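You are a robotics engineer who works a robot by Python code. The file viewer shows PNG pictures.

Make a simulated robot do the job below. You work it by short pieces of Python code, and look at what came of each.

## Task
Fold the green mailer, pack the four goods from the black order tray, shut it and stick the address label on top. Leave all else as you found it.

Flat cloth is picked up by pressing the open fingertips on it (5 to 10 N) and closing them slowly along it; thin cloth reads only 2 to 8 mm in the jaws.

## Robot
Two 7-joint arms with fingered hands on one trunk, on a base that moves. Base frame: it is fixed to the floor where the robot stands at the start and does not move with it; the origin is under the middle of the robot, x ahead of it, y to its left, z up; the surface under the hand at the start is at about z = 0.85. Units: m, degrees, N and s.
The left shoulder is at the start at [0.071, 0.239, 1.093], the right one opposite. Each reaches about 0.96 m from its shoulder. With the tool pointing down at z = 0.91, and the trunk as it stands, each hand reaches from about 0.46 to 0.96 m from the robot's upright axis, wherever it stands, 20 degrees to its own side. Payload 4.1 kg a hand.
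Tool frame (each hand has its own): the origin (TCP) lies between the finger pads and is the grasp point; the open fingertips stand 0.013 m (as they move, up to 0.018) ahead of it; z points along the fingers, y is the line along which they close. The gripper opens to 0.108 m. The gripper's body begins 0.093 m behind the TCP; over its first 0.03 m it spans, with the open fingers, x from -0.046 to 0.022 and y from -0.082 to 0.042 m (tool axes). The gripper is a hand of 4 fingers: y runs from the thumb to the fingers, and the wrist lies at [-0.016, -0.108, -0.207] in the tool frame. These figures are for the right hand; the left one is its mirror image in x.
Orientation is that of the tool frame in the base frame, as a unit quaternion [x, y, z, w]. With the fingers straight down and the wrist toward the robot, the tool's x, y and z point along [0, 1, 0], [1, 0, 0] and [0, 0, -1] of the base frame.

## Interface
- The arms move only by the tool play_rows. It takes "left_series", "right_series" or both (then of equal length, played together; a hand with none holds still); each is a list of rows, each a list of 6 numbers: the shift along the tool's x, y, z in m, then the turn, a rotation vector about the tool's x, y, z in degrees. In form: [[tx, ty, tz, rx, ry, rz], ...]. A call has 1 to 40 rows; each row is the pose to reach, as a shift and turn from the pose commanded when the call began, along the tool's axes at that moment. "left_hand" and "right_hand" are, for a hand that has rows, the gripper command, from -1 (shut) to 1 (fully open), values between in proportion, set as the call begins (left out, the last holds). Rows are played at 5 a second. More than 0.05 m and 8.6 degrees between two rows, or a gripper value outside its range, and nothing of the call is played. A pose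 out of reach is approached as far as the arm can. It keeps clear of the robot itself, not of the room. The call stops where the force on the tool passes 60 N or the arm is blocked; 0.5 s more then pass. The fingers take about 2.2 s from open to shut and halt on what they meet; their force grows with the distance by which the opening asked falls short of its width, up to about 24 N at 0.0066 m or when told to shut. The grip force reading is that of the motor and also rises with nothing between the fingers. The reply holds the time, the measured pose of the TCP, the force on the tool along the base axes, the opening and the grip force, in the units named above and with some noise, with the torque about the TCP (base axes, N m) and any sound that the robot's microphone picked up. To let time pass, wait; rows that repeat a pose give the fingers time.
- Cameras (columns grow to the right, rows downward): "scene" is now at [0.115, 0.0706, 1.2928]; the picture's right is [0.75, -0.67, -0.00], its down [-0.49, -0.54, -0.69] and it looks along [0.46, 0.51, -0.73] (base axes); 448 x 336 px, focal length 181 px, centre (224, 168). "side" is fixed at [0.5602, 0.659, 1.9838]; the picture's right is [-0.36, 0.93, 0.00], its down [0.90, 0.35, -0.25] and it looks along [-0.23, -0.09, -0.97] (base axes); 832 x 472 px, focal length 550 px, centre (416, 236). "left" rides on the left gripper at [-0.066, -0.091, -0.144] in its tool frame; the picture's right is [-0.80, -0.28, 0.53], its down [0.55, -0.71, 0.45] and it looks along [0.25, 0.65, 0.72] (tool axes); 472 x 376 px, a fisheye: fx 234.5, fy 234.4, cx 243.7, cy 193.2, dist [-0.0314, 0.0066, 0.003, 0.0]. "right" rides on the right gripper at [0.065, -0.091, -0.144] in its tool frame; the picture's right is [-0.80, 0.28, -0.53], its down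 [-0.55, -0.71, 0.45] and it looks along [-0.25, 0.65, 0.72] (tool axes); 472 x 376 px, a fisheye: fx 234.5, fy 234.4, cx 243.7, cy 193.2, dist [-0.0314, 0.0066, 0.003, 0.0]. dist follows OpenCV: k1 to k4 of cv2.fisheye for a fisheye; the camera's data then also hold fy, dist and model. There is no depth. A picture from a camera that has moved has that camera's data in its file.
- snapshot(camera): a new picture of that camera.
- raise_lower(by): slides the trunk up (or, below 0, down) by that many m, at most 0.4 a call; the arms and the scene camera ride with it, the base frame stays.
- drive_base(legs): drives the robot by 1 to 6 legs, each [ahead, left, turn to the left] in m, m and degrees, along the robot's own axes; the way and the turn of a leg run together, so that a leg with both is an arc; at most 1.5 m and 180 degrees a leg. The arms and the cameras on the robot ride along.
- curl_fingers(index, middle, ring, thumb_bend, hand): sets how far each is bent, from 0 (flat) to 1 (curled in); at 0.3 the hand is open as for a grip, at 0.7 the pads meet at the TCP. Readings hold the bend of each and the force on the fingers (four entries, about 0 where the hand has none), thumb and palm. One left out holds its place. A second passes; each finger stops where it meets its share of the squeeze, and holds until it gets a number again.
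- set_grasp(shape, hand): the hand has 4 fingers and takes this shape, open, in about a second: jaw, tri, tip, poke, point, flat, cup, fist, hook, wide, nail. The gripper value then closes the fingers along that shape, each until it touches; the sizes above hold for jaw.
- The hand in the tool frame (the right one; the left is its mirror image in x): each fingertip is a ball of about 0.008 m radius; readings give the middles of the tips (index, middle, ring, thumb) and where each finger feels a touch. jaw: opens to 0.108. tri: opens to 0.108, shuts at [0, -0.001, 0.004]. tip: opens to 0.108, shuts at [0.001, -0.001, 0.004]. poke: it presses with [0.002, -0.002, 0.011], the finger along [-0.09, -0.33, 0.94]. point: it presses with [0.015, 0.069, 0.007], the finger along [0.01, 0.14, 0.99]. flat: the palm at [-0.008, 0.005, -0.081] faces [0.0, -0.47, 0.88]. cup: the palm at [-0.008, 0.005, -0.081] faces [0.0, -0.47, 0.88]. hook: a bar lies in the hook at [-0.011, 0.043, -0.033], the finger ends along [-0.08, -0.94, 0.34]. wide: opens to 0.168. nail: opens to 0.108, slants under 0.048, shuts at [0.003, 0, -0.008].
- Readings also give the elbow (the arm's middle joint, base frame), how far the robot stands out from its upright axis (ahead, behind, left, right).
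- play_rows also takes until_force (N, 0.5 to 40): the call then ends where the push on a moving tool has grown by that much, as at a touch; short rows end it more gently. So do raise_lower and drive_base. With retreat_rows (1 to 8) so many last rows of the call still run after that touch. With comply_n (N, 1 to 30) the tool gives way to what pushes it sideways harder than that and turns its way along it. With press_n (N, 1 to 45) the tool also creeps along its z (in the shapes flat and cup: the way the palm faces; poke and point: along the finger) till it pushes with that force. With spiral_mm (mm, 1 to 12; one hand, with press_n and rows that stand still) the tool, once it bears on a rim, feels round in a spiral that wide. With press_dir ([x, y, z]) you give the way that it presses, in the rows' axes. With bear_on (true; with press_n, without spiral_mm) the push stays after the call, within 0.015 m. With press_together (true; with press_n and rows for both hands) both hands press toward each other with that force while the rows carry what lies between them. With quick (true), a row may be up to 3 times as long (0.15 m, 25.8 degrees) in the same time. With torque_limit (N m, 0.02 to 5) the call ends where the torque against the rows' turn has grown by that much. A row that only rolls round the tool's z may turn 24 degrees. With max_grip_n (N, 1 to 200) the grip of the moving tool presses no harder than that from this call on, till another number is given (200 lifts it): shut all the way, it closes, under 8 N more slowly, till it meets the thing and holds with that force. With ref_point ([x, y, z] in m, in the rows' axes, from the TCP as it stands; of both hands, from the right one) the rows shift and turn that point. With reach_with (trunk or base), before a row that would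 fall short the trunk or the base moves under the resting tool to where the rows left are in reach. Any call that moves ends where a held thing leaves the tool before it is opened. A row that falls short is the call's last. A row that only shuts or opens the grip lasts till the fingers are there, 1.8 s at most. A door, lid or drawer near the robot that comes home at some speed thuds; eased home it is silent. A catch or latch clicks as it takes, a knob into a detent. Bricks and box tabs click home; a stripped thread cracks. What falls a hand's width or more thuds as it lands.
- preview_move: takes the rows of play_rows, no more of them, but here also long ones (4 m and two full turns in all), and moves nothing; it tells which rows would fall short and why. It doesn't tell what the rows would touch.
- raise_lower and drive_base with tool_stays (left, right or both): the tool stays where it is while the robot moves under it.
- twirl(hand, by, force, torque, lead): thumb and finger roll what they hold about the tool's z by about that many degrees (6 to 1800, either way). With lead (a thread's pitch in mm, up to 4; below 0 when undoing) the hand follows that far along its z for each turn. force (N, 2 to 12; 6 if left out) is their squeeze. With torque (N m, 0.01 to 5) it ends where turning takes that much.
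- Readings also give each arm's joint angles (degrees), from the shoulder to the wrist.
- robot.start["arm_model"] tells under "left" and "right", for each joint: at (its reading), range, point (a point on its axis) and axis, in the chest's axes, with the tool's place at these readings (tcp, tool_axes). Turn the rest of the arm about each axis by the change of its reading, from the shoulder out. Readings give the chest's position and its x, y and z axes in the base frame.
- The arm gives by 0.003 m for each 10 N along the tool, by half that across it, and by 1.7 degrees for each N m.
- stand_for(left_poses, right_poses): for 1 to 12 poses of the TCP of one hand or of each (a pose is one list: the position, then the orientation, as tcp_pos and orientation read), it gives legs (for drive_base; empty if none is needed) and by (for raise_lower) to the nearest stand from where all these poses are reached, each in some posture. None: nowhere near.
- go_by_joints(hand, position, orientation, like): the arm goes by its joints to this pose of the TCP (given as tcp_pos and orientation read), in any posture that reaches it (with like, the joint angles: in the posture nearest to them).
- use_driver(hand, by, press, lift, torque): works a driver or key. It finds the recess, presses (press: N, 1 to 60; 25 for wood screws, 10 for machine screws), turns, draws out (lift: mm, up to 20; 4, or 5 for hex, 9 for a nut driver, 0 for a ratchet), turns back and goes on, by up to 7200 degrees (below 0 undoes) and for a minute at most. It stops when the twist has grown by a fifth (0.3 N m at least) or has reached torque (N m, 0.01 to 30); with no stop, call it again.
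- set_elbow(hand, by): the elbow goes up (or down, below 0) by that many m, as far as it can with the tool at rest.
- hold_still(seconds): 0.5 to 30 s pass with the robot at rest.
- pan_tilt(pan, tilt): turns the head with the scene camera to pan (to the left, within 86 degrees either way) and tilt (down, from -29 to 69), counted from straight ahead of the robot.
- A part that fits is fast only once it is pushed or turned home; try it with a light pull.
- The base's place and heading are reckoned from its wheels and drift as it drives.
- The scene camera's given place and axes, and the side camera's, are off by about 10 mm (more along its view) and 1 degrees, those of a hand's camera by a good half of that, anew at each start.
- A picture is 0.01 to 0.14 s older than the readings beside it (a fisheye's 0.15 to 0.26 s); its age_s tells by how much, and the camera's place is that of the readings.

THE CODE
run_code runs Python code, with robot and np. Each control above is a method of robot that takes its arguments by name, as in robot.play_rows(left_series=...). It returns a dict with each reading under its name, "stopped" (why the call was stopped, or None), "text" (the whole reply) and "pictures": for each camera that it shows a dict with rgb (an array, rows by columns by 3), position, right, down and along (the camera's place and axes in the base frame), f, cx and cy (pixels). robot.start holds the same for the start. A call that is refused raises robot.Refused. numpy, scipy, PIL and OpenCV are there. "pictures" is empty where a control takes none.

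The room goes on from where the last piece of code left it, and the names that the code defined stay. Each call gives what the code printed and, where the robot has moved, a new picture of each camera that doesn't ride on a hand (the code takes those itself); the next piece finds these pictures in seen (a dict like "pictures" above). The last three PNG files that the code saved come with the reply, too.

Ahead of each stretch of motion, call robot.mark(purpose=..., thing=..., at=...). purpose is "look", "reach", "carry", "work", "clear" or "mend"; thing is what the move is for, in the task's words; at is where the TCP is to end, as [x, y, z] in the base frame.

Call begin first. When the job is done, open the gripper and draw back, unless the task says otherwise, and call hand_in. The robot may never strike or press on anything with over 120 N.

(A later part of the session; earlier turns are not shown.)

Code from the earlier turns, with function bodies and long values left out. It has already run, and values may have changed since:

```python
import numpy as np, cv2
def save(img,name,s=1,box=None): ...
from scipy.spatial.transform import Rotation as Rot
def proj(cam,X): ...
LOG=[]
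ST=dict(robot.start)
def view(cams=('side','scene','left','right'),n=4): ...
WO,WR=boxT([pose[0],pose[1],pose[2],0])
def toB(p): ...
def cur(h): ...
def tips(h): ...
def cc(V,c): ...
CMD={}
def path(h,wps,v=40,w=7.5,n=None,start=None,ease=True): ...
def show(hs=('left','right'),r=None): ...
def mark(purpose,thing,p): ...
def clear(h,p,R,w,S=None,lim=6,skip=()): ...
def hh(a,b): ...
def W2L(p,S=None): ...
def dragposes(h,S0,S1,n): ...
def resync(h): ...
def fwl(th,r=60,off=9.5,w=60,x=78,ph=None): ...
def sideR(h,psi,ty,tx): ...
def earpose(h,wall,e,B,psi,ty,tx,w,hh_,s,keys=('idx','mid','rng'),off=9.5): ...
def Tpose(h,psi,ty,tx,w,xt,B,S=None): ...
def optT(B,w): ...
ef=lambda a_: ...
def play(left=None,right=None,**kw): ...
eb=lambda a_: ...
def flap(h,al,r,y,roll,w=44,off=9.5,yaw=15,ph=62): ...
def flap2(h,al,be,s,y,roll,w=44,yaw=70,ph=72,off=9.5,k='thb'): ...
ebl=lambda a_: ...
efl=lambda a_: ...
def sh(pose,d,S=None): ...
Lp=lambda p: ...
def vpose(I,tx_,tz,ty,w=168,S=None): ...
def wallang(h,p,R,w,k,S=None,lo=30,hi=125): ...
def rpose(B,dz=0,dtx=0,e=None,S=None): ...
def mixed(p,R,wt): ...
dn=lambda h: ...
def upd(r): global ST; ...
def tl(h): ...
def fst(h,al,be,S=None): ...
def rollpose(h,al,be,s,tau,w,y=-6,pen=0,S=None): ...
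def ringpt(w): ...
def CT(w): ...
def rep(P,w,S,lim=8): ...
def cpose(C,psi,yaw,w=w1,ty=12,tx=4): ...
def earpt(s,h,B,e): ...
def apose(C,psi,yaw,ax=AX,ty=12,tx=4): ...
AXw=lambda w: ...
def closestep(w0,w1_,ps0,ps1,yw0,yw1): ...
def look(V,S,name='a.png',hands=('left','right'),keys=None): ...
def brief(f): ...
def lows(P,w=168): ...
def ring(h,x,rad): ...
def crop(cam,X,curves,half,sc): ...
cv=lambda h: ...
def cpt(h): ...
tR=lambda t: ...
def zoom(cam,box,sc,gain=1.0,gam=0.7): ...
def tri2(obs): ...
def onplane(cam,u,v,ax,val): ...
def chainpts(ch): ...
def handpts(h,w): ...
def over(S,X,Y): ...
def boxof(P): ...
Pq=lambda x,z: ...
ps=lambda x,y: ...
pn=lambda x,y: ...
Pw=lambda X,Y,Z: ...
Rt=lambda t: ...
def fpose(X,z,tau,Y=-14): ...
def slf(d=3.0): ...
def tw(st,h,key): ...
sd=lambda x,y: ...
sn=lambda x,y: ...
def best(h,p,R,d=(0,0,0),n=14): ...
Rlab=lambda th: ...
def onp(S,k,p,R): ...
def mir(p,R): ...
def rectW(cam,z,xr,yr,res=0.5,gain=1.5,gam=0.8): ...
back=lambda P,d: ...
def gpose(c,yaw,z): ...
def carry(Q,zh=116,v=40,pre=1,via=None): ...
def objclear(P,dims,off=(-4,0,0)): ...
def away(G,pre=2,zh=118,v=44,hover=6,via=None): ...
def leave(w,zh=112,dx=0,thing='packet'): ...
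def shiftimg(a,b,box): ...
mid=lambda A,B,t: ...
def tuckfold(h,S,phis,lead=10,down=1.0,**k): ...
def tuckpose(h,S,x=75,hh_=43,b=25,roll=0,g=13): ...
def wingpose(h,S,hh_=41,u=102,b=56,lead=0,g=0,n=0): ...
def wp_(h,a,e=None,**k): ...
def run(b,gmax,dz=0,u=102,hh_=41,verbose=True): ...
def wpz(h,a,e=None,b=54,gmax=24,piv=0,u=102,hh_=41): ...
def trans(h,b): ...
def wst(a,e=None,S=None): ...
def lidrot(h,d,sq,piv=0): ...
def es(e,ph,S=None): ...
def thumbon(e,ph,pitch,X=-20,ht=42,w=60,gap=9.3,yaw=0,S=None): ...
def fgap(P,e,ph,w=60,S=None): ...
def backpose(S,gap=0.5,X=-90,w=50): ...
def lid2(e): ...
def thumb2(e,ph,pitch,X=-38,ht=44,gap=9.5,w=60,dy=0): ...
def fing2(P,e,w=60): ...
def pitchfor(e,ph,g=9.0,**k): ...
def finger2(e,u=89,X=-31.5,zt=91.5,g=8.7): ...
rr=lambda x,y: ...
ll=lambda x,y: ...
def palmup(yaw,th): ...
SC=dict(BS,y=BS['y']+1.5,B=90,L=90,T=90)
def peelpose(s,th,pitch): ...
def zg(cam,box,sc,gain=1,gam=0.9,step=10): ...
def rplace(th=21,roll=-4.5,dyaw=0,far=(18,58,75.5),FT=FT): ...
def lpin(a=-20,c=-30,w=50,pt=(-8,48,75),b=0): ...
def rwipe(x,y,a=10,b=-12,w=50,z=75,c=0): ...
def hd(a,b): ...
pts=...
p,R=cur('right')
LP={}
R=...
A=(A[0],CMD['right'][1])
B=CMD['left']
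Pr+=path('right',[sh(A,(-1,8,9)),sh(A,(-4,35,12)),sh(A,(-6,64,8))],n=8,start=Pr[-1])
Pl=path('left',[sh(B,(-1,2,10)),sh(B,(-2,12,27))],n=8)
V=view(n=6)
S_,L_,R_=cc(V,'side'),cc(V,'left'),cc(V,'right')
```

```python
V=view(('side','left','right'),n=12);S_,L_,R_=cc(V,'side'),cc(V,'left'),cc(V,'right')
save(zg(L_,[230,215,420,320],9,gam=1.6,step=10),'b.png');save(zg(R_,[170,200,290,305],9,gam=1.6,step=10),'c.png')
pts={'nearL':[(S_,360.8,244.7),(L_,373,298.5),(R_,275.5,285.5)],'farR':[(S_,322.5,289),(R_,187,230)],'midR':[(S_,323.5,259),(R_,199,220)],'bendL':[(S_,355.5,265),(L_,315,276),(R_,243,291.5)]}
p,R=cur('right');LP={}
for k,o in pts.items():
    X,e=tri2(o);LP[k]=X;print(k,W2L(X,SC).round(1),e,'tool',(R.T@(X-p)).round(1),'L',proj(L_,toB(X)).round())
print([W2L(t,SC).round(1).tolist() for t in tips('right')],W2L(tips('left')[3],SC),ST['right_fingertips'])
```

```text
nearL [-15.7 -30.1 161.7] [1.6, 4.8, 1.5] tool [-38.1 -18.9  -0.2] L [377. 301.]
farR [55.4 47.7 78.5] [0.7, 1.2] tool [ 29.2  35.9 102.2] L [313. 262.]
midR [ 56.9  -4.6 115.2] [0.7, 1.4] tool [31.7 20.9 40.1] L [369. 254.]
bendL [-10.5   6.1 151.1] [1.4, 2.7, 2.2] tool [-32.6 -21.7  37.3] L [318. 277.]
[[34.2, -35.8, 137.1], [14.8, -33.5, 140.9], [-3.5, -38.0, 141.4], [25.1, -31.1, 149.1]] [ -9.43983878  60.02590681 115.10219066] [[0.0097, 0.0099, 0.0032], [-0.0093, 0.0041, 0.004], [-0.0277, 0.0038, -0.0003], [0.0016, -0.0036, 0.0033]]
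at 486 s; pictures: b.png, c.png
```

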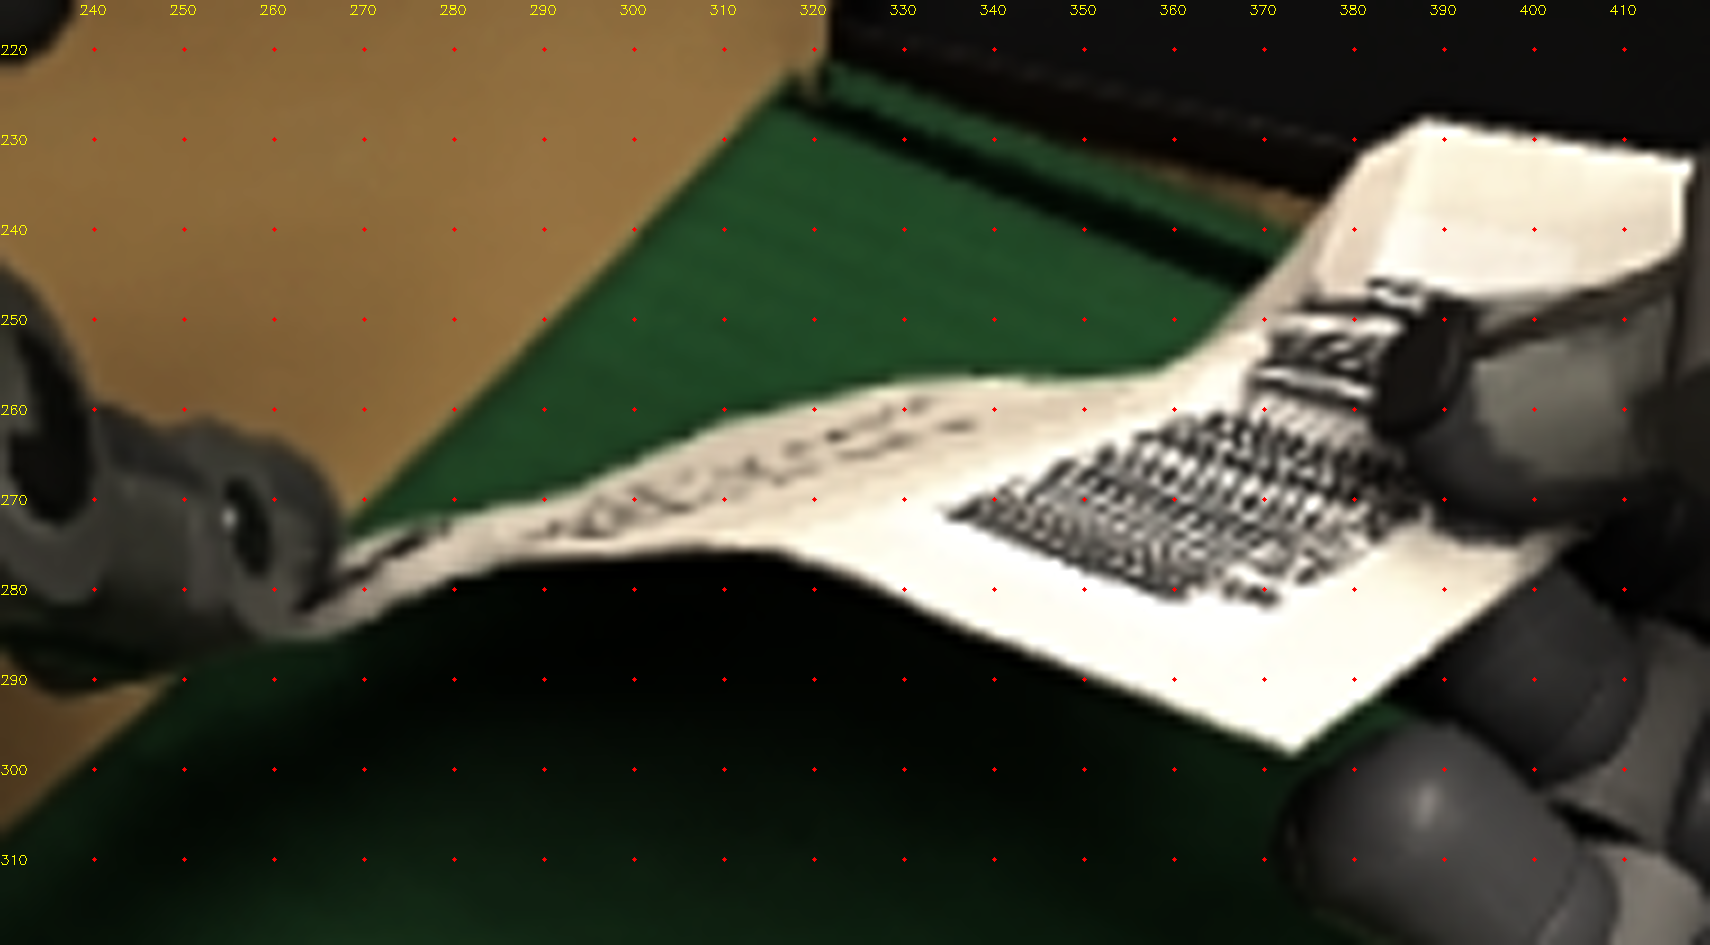

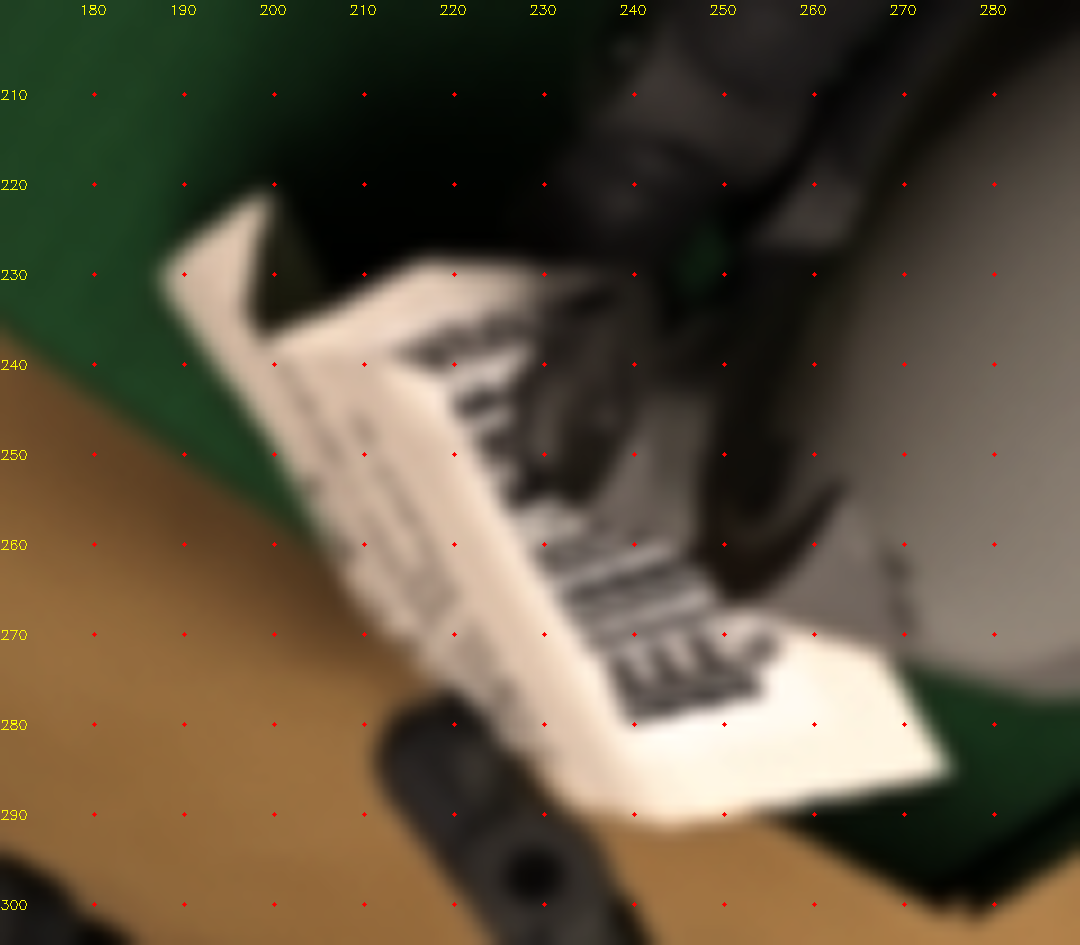

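```python
A=CMD['right']
Pr=[sh(A,(0,0,-1)),sh(A,(0,0,-3)),sh(A,(0,0,-7)),sh(A,(0,-1,-11)),sh(A,(0,-1,-14)),sh(A,(0,-1,-14))]
print(clear('right',*Pr[-1],16,SC,lim=14))
mark('mend','address label',Pr[-1][0])
r=play(right=Pr,rg=16)
V=view(n=6);S_,L_,R_=cc(V,'side'),cc(V,'left'),cc(V,'right')
save(zg(S_,[290,200,440,340],7),'a.png');save(zg(L_,[160,120,460,376],4,step=20),'b.png');save(zg(R_,[100,130,340,330],5,step=20),'c.png')
```

```text
['F:mid0 10', 'L:mid1 12', 'T:mid1 12']
  | time: 488.7
  | right_touch: [-, [-0.0104, 0.0079, 0.0056], -, -]
  | right joints allow a turn about the tool's z of: [240.0, -90.0]
right p [ 91.7 141.6 132.2] dcmd [-1.  -0.7 -0.6] 0.0 F [ 0.5 -0.2  0. ] w 14.8 ff [0.0, 0.7, 0.0, 0.0, 0.1, 0.1] q [106, 29, -116, 126, 55, -69, -47]
   tips [[101.9, 139.6, 116.4], [83.0, 140.4, 116.1], [65.3, 137.4, 115.3], [90.9, 150.7, 147.3]]
at 489 s; pictures: scene, side, a.png, b.png, c.png
```

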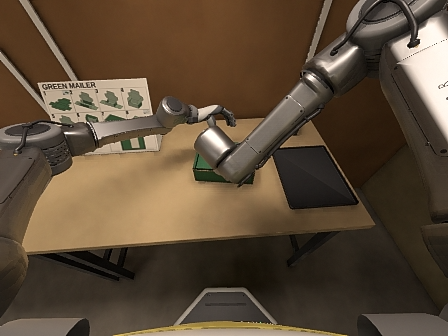

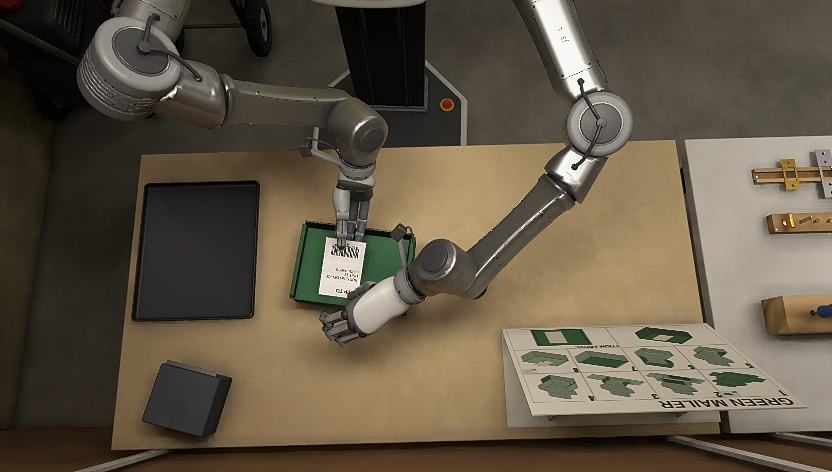

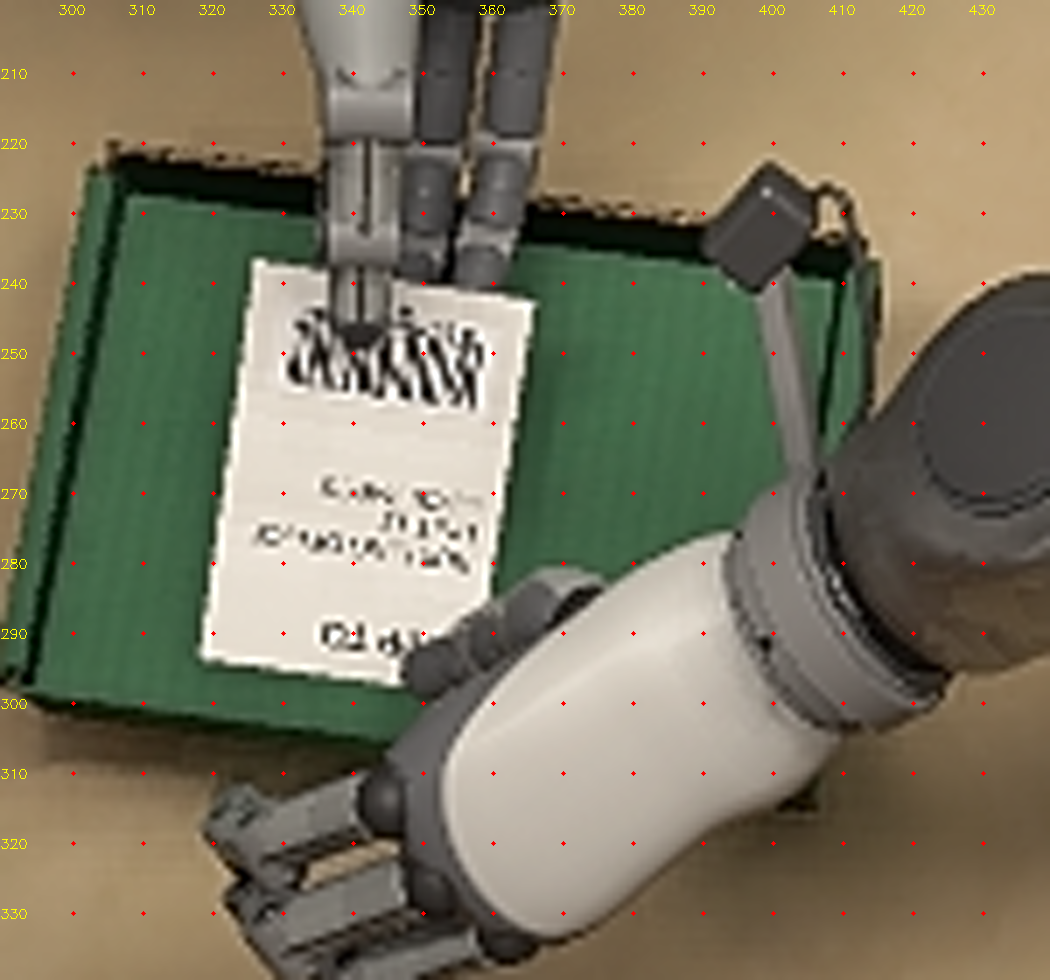

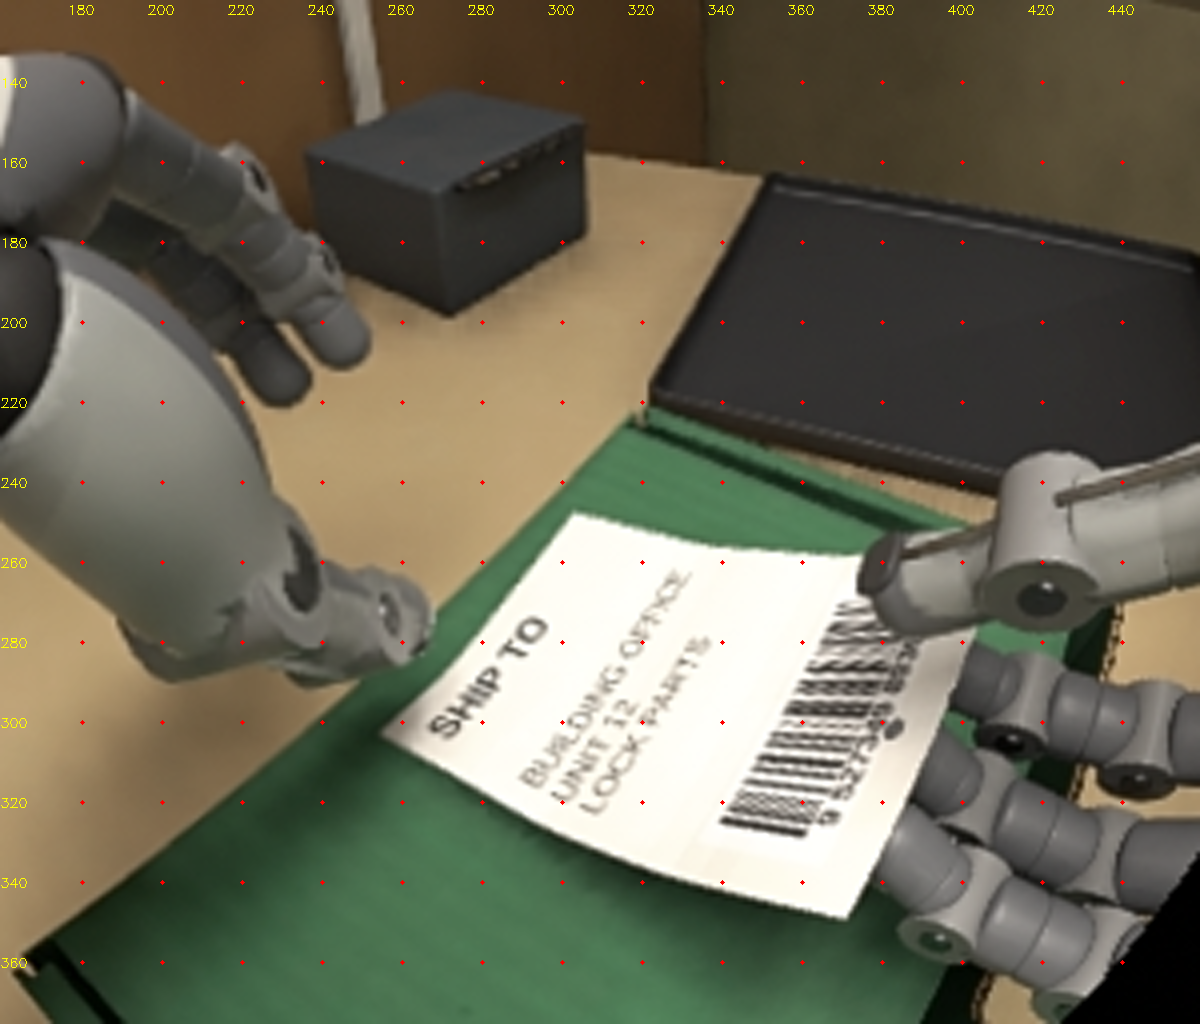

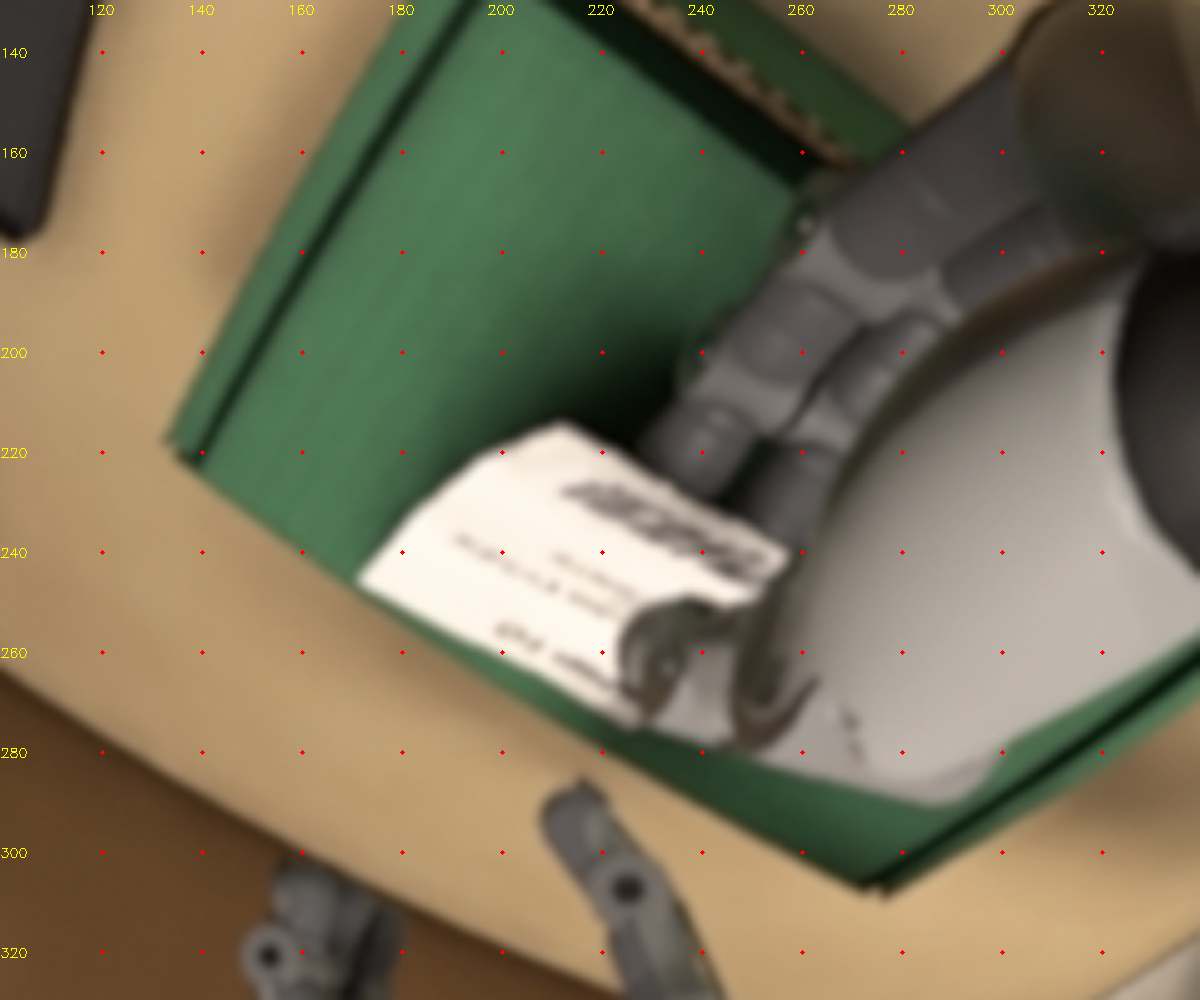

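```python
pts={'farR':[(S_,318,293.5),(L_,302.5,247.5),(R_,170.5,245.5)],'farL':[(L_,254.5,303),(R_,226,275.5)],'nearL':[(S_,366.3,242.5),(L_,371,349)],'nearR':[(S_,325.7,236.3),(R_,212,214)],'boxBR':[(S_,289.3,296.5),(L_,316.5,224),(R_,132.5,217.5)]}
p,R=cur('right');LP={}
for k,o in pts.items():
    X,e=tri2(o);LP[k]=X;print(k,W2L(X,SC).round(1),e,'tool',(R.T@(X-p)).round(1))
print([W2L(t,SC).round(1).tolist() for t in tips('right')],W2L(tips('left')[3],SC))
```

```text
farR [59.1 60.3 88.2] [1.0, 2.8, 1.3] tool [ 36.    8.5 106.8]
farL [-15.6  60.2  78.8] [1.4, 1.1] tool [-39.2  11.5 110.3]
nearL [-23.  -42.6 132.3] [1.3, 4.5] tool [-45.9  -1.7  -4.9]
nearR [ 55.9 -45.  135.1] [0.2, 0.4] tool [32.9  2.7 -8.3]
boxBR [114.8  74.5  76.1] [1.9, 4.1, 1.5] tool [ 91.   19.  124.3]
[[33.2, -38.3, 116.4], [14.3, -39.2, 116.1], [-3.1, -43.9, 115.3], [21.2, -28.3, 147.3]] [ -9.43983878  60.02590681 115.20219066]
at 489 s; pictures: none, as the robot has not moved
```

```python
B=CMD['left'];t=W2L(tips('left')[3],SC)
d=np.array([19,46,92.5])-t
Pl=path('left',[sh(B,d*[.55,.45,.15]),sh(B,d*[.97,.95,.55]),sh(B,d)],n=7)
Pr=path('right',[sh(CMD['right'],(2,2,-2))],n=7)
print(hh((*Pl[-1],50),(*Pr[-1],16)))
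mark('work','address label',Pl[-1][0])
r=play(left=Pl,right=Pr,quiet=True)
r=play(left=[CMD['left']]*6,press_n=7,press_dir=dn('left'),bear_on=True);show(('right',))
print(W2L(tips('left')[3],SC),[None if x is None else W2L(x,SC).round(1) for x in tw(ST,'left','touch')])
V=view(n=6);S_,L_,R_=cc(V,'side'),cc(V,'left'),cc(V,'right')
save(zg(S_,[290,200,440,340],7),'a.png');save(zg(L_,[160,120,460,376],4,step=20),'b.png');save(zg(R_,[100,130,340,330],5,step=20),'c.png')
```

```text
thb1-thbT 56
  | time: 492.3
  | left_touch: [-, -, -, [0.0088, -0.0339, 0.0118]]
  | right_touch: [[0.0124, 0.0112, 0.0058], -, -, -]
  | left joints allow a turn about the tool's z of: [70.0, -80.0]
left p [112.7 248.6 102.9] dcmd [-0.7 -0.2  2.2] 0.0 F [-0.7 -2.   8.5] w 49.4 ff [0.0, 0.1, 0.0, 0.1, 7.6, 0.0] q [67, 40, -84, 76, -39, 13, 147]
   tips [[138.2, 268.1, 113.1], [127.0, 280.0, 105.6], [114.0, 291.8, 99.9], [95.0, 225.0, 88.6]]
right p [ 94.7 143.5 130.9] dcmd [-0.3 -0.1  0.1] 0.2 F [ 0.3  0.9 -1. ] w 15.6 ff [0.2, 0.0, 0.1, 0.0, 0.1, 0.1] q [106, 30, -116, 125, 54, -69, -47]
   tips [[103.7, 141.5, 114.8], [85.6, 143.0, 114.1], [68.3, 139.3, 114.0], [93.9, 152.5, 146.0]]
[18.63142586 46.0711111  88.5607636 ] [None, None, None, array([18.9, 48.3, 78.1])]
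at 492 s; pictures: scene, side, a.png, b.png, c.png
```

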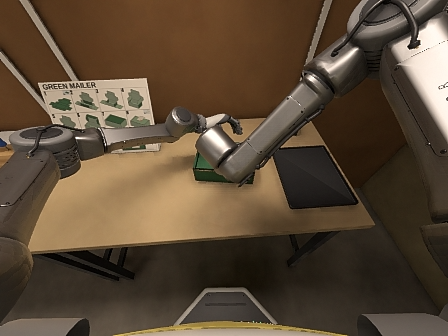

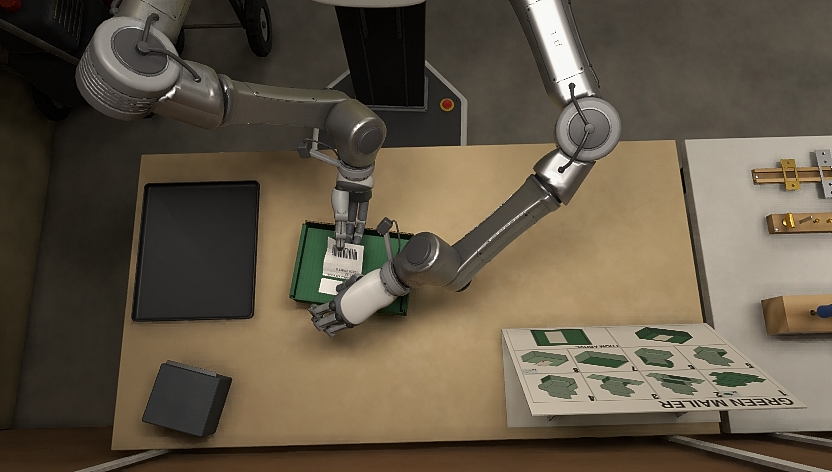

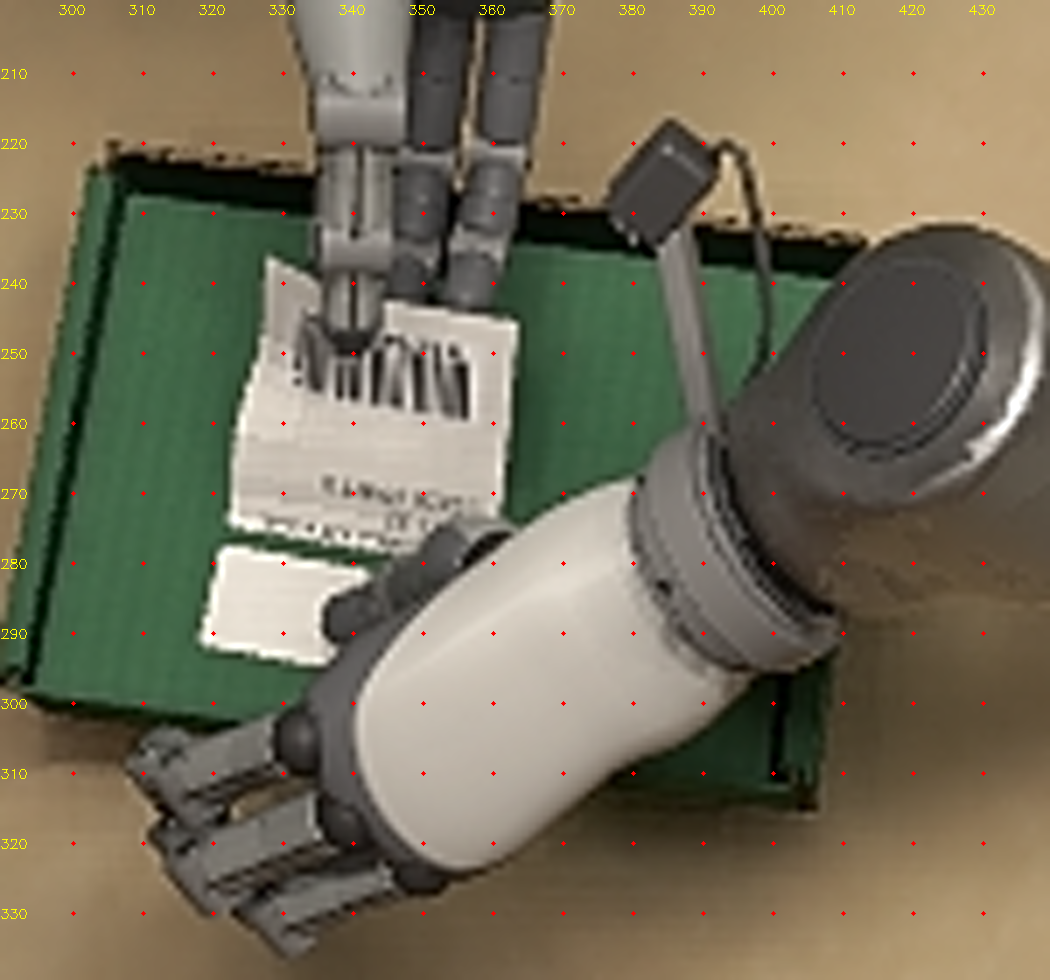

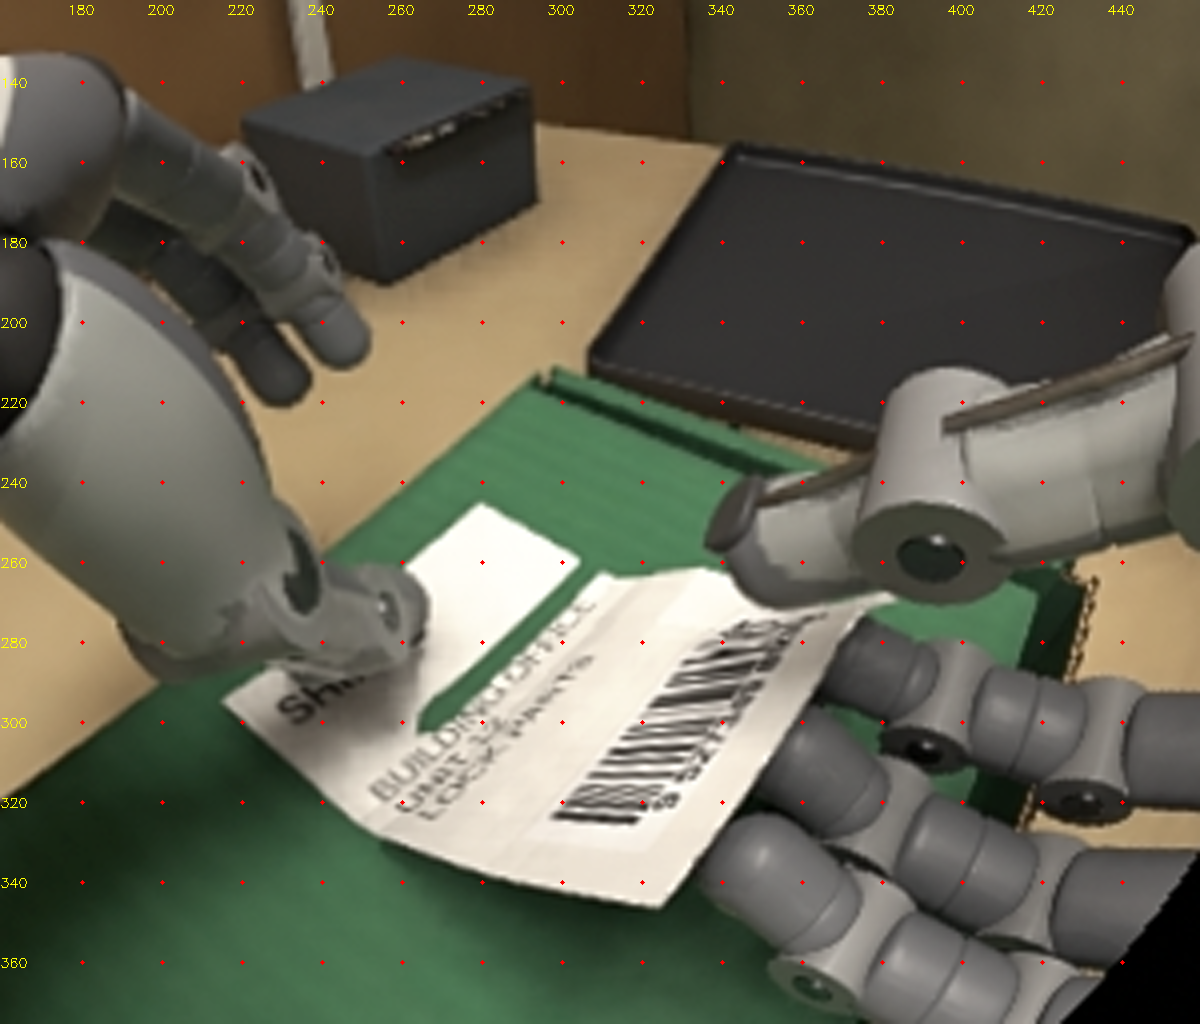

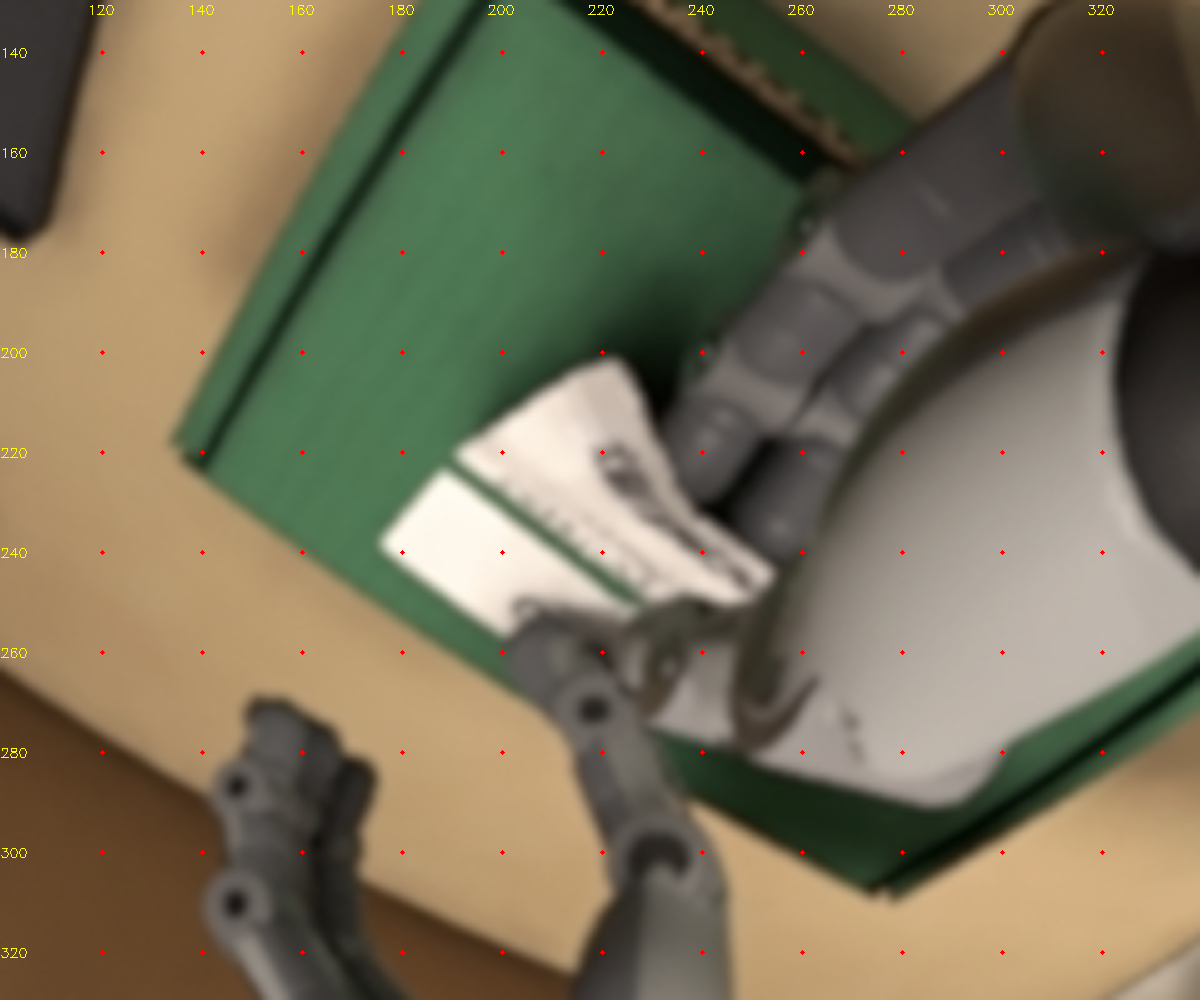

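```python
A=CMD['right']
Pr=path('right',[sh(A,(0,-18,0)),sh(A,(0,-38,1)),sh(A,(2,-52,4))],n=8)
print([clear('right',*b,16,SC,lim=8) for b in Pr])
mark('clear','address label',Pr[-1][0])
r=play(right=Pr+[Pr[-1]],until_force=4);show(('left',))
V=view(n=6);S_,L_,R_=cc(V,'side'),cc(V,'left'),cc(V,'right')
save(zg(S_,[290,200,440,340],7),'a.png');save(zg(L_,[160,120,460,376],4,step=20),'b.png');save(zg(R_,[100,130,340,330],5,step=20),'c.png')
```

```text
[[], [], [], [], [], [], [], []]
  | time: 494.9
  | left_touch: [-, -, -, [0.0092, -0.0351, 0.0124]]
  | right joints allow a turn about the tool's z of: [250.0, -80.0]
right p [ 90.6  91.8 135.7] dcmd [-1.7  0.1  0.9] 0.2 F [-0.9  0.7  0.4] w 15.6 ff [0.0, 0.0, 0.1, 0.1, 0.0, 0.0] q [106, 28, -115, 133, 54, -74, -40]
   tips [[101.3, 88.5, 119.9], [81.4, 91.2, 118.9], [64.1, 87.4, 118.8], [89.7, 100.8, 150.8]]
left p [113.3 249.6 104.1] dcmd [-0.1  0.8  3.4] 0.1 F [0.5 0.6 6.4] w 50.4 ff [0.1, 0.0, 0.0, 0.1, 7.1, 0.0] q [67, 40, -84, 76, -39, 13, 147]
   tips [[138.8, 269.2, 114.3], [127.6, 281.1, 106.8], [114.7, 292.8, 101.1], [96.0, 225.8, 90.3]]
at 495 s; pictures: scene, side, a.png, b.png, c.png
```

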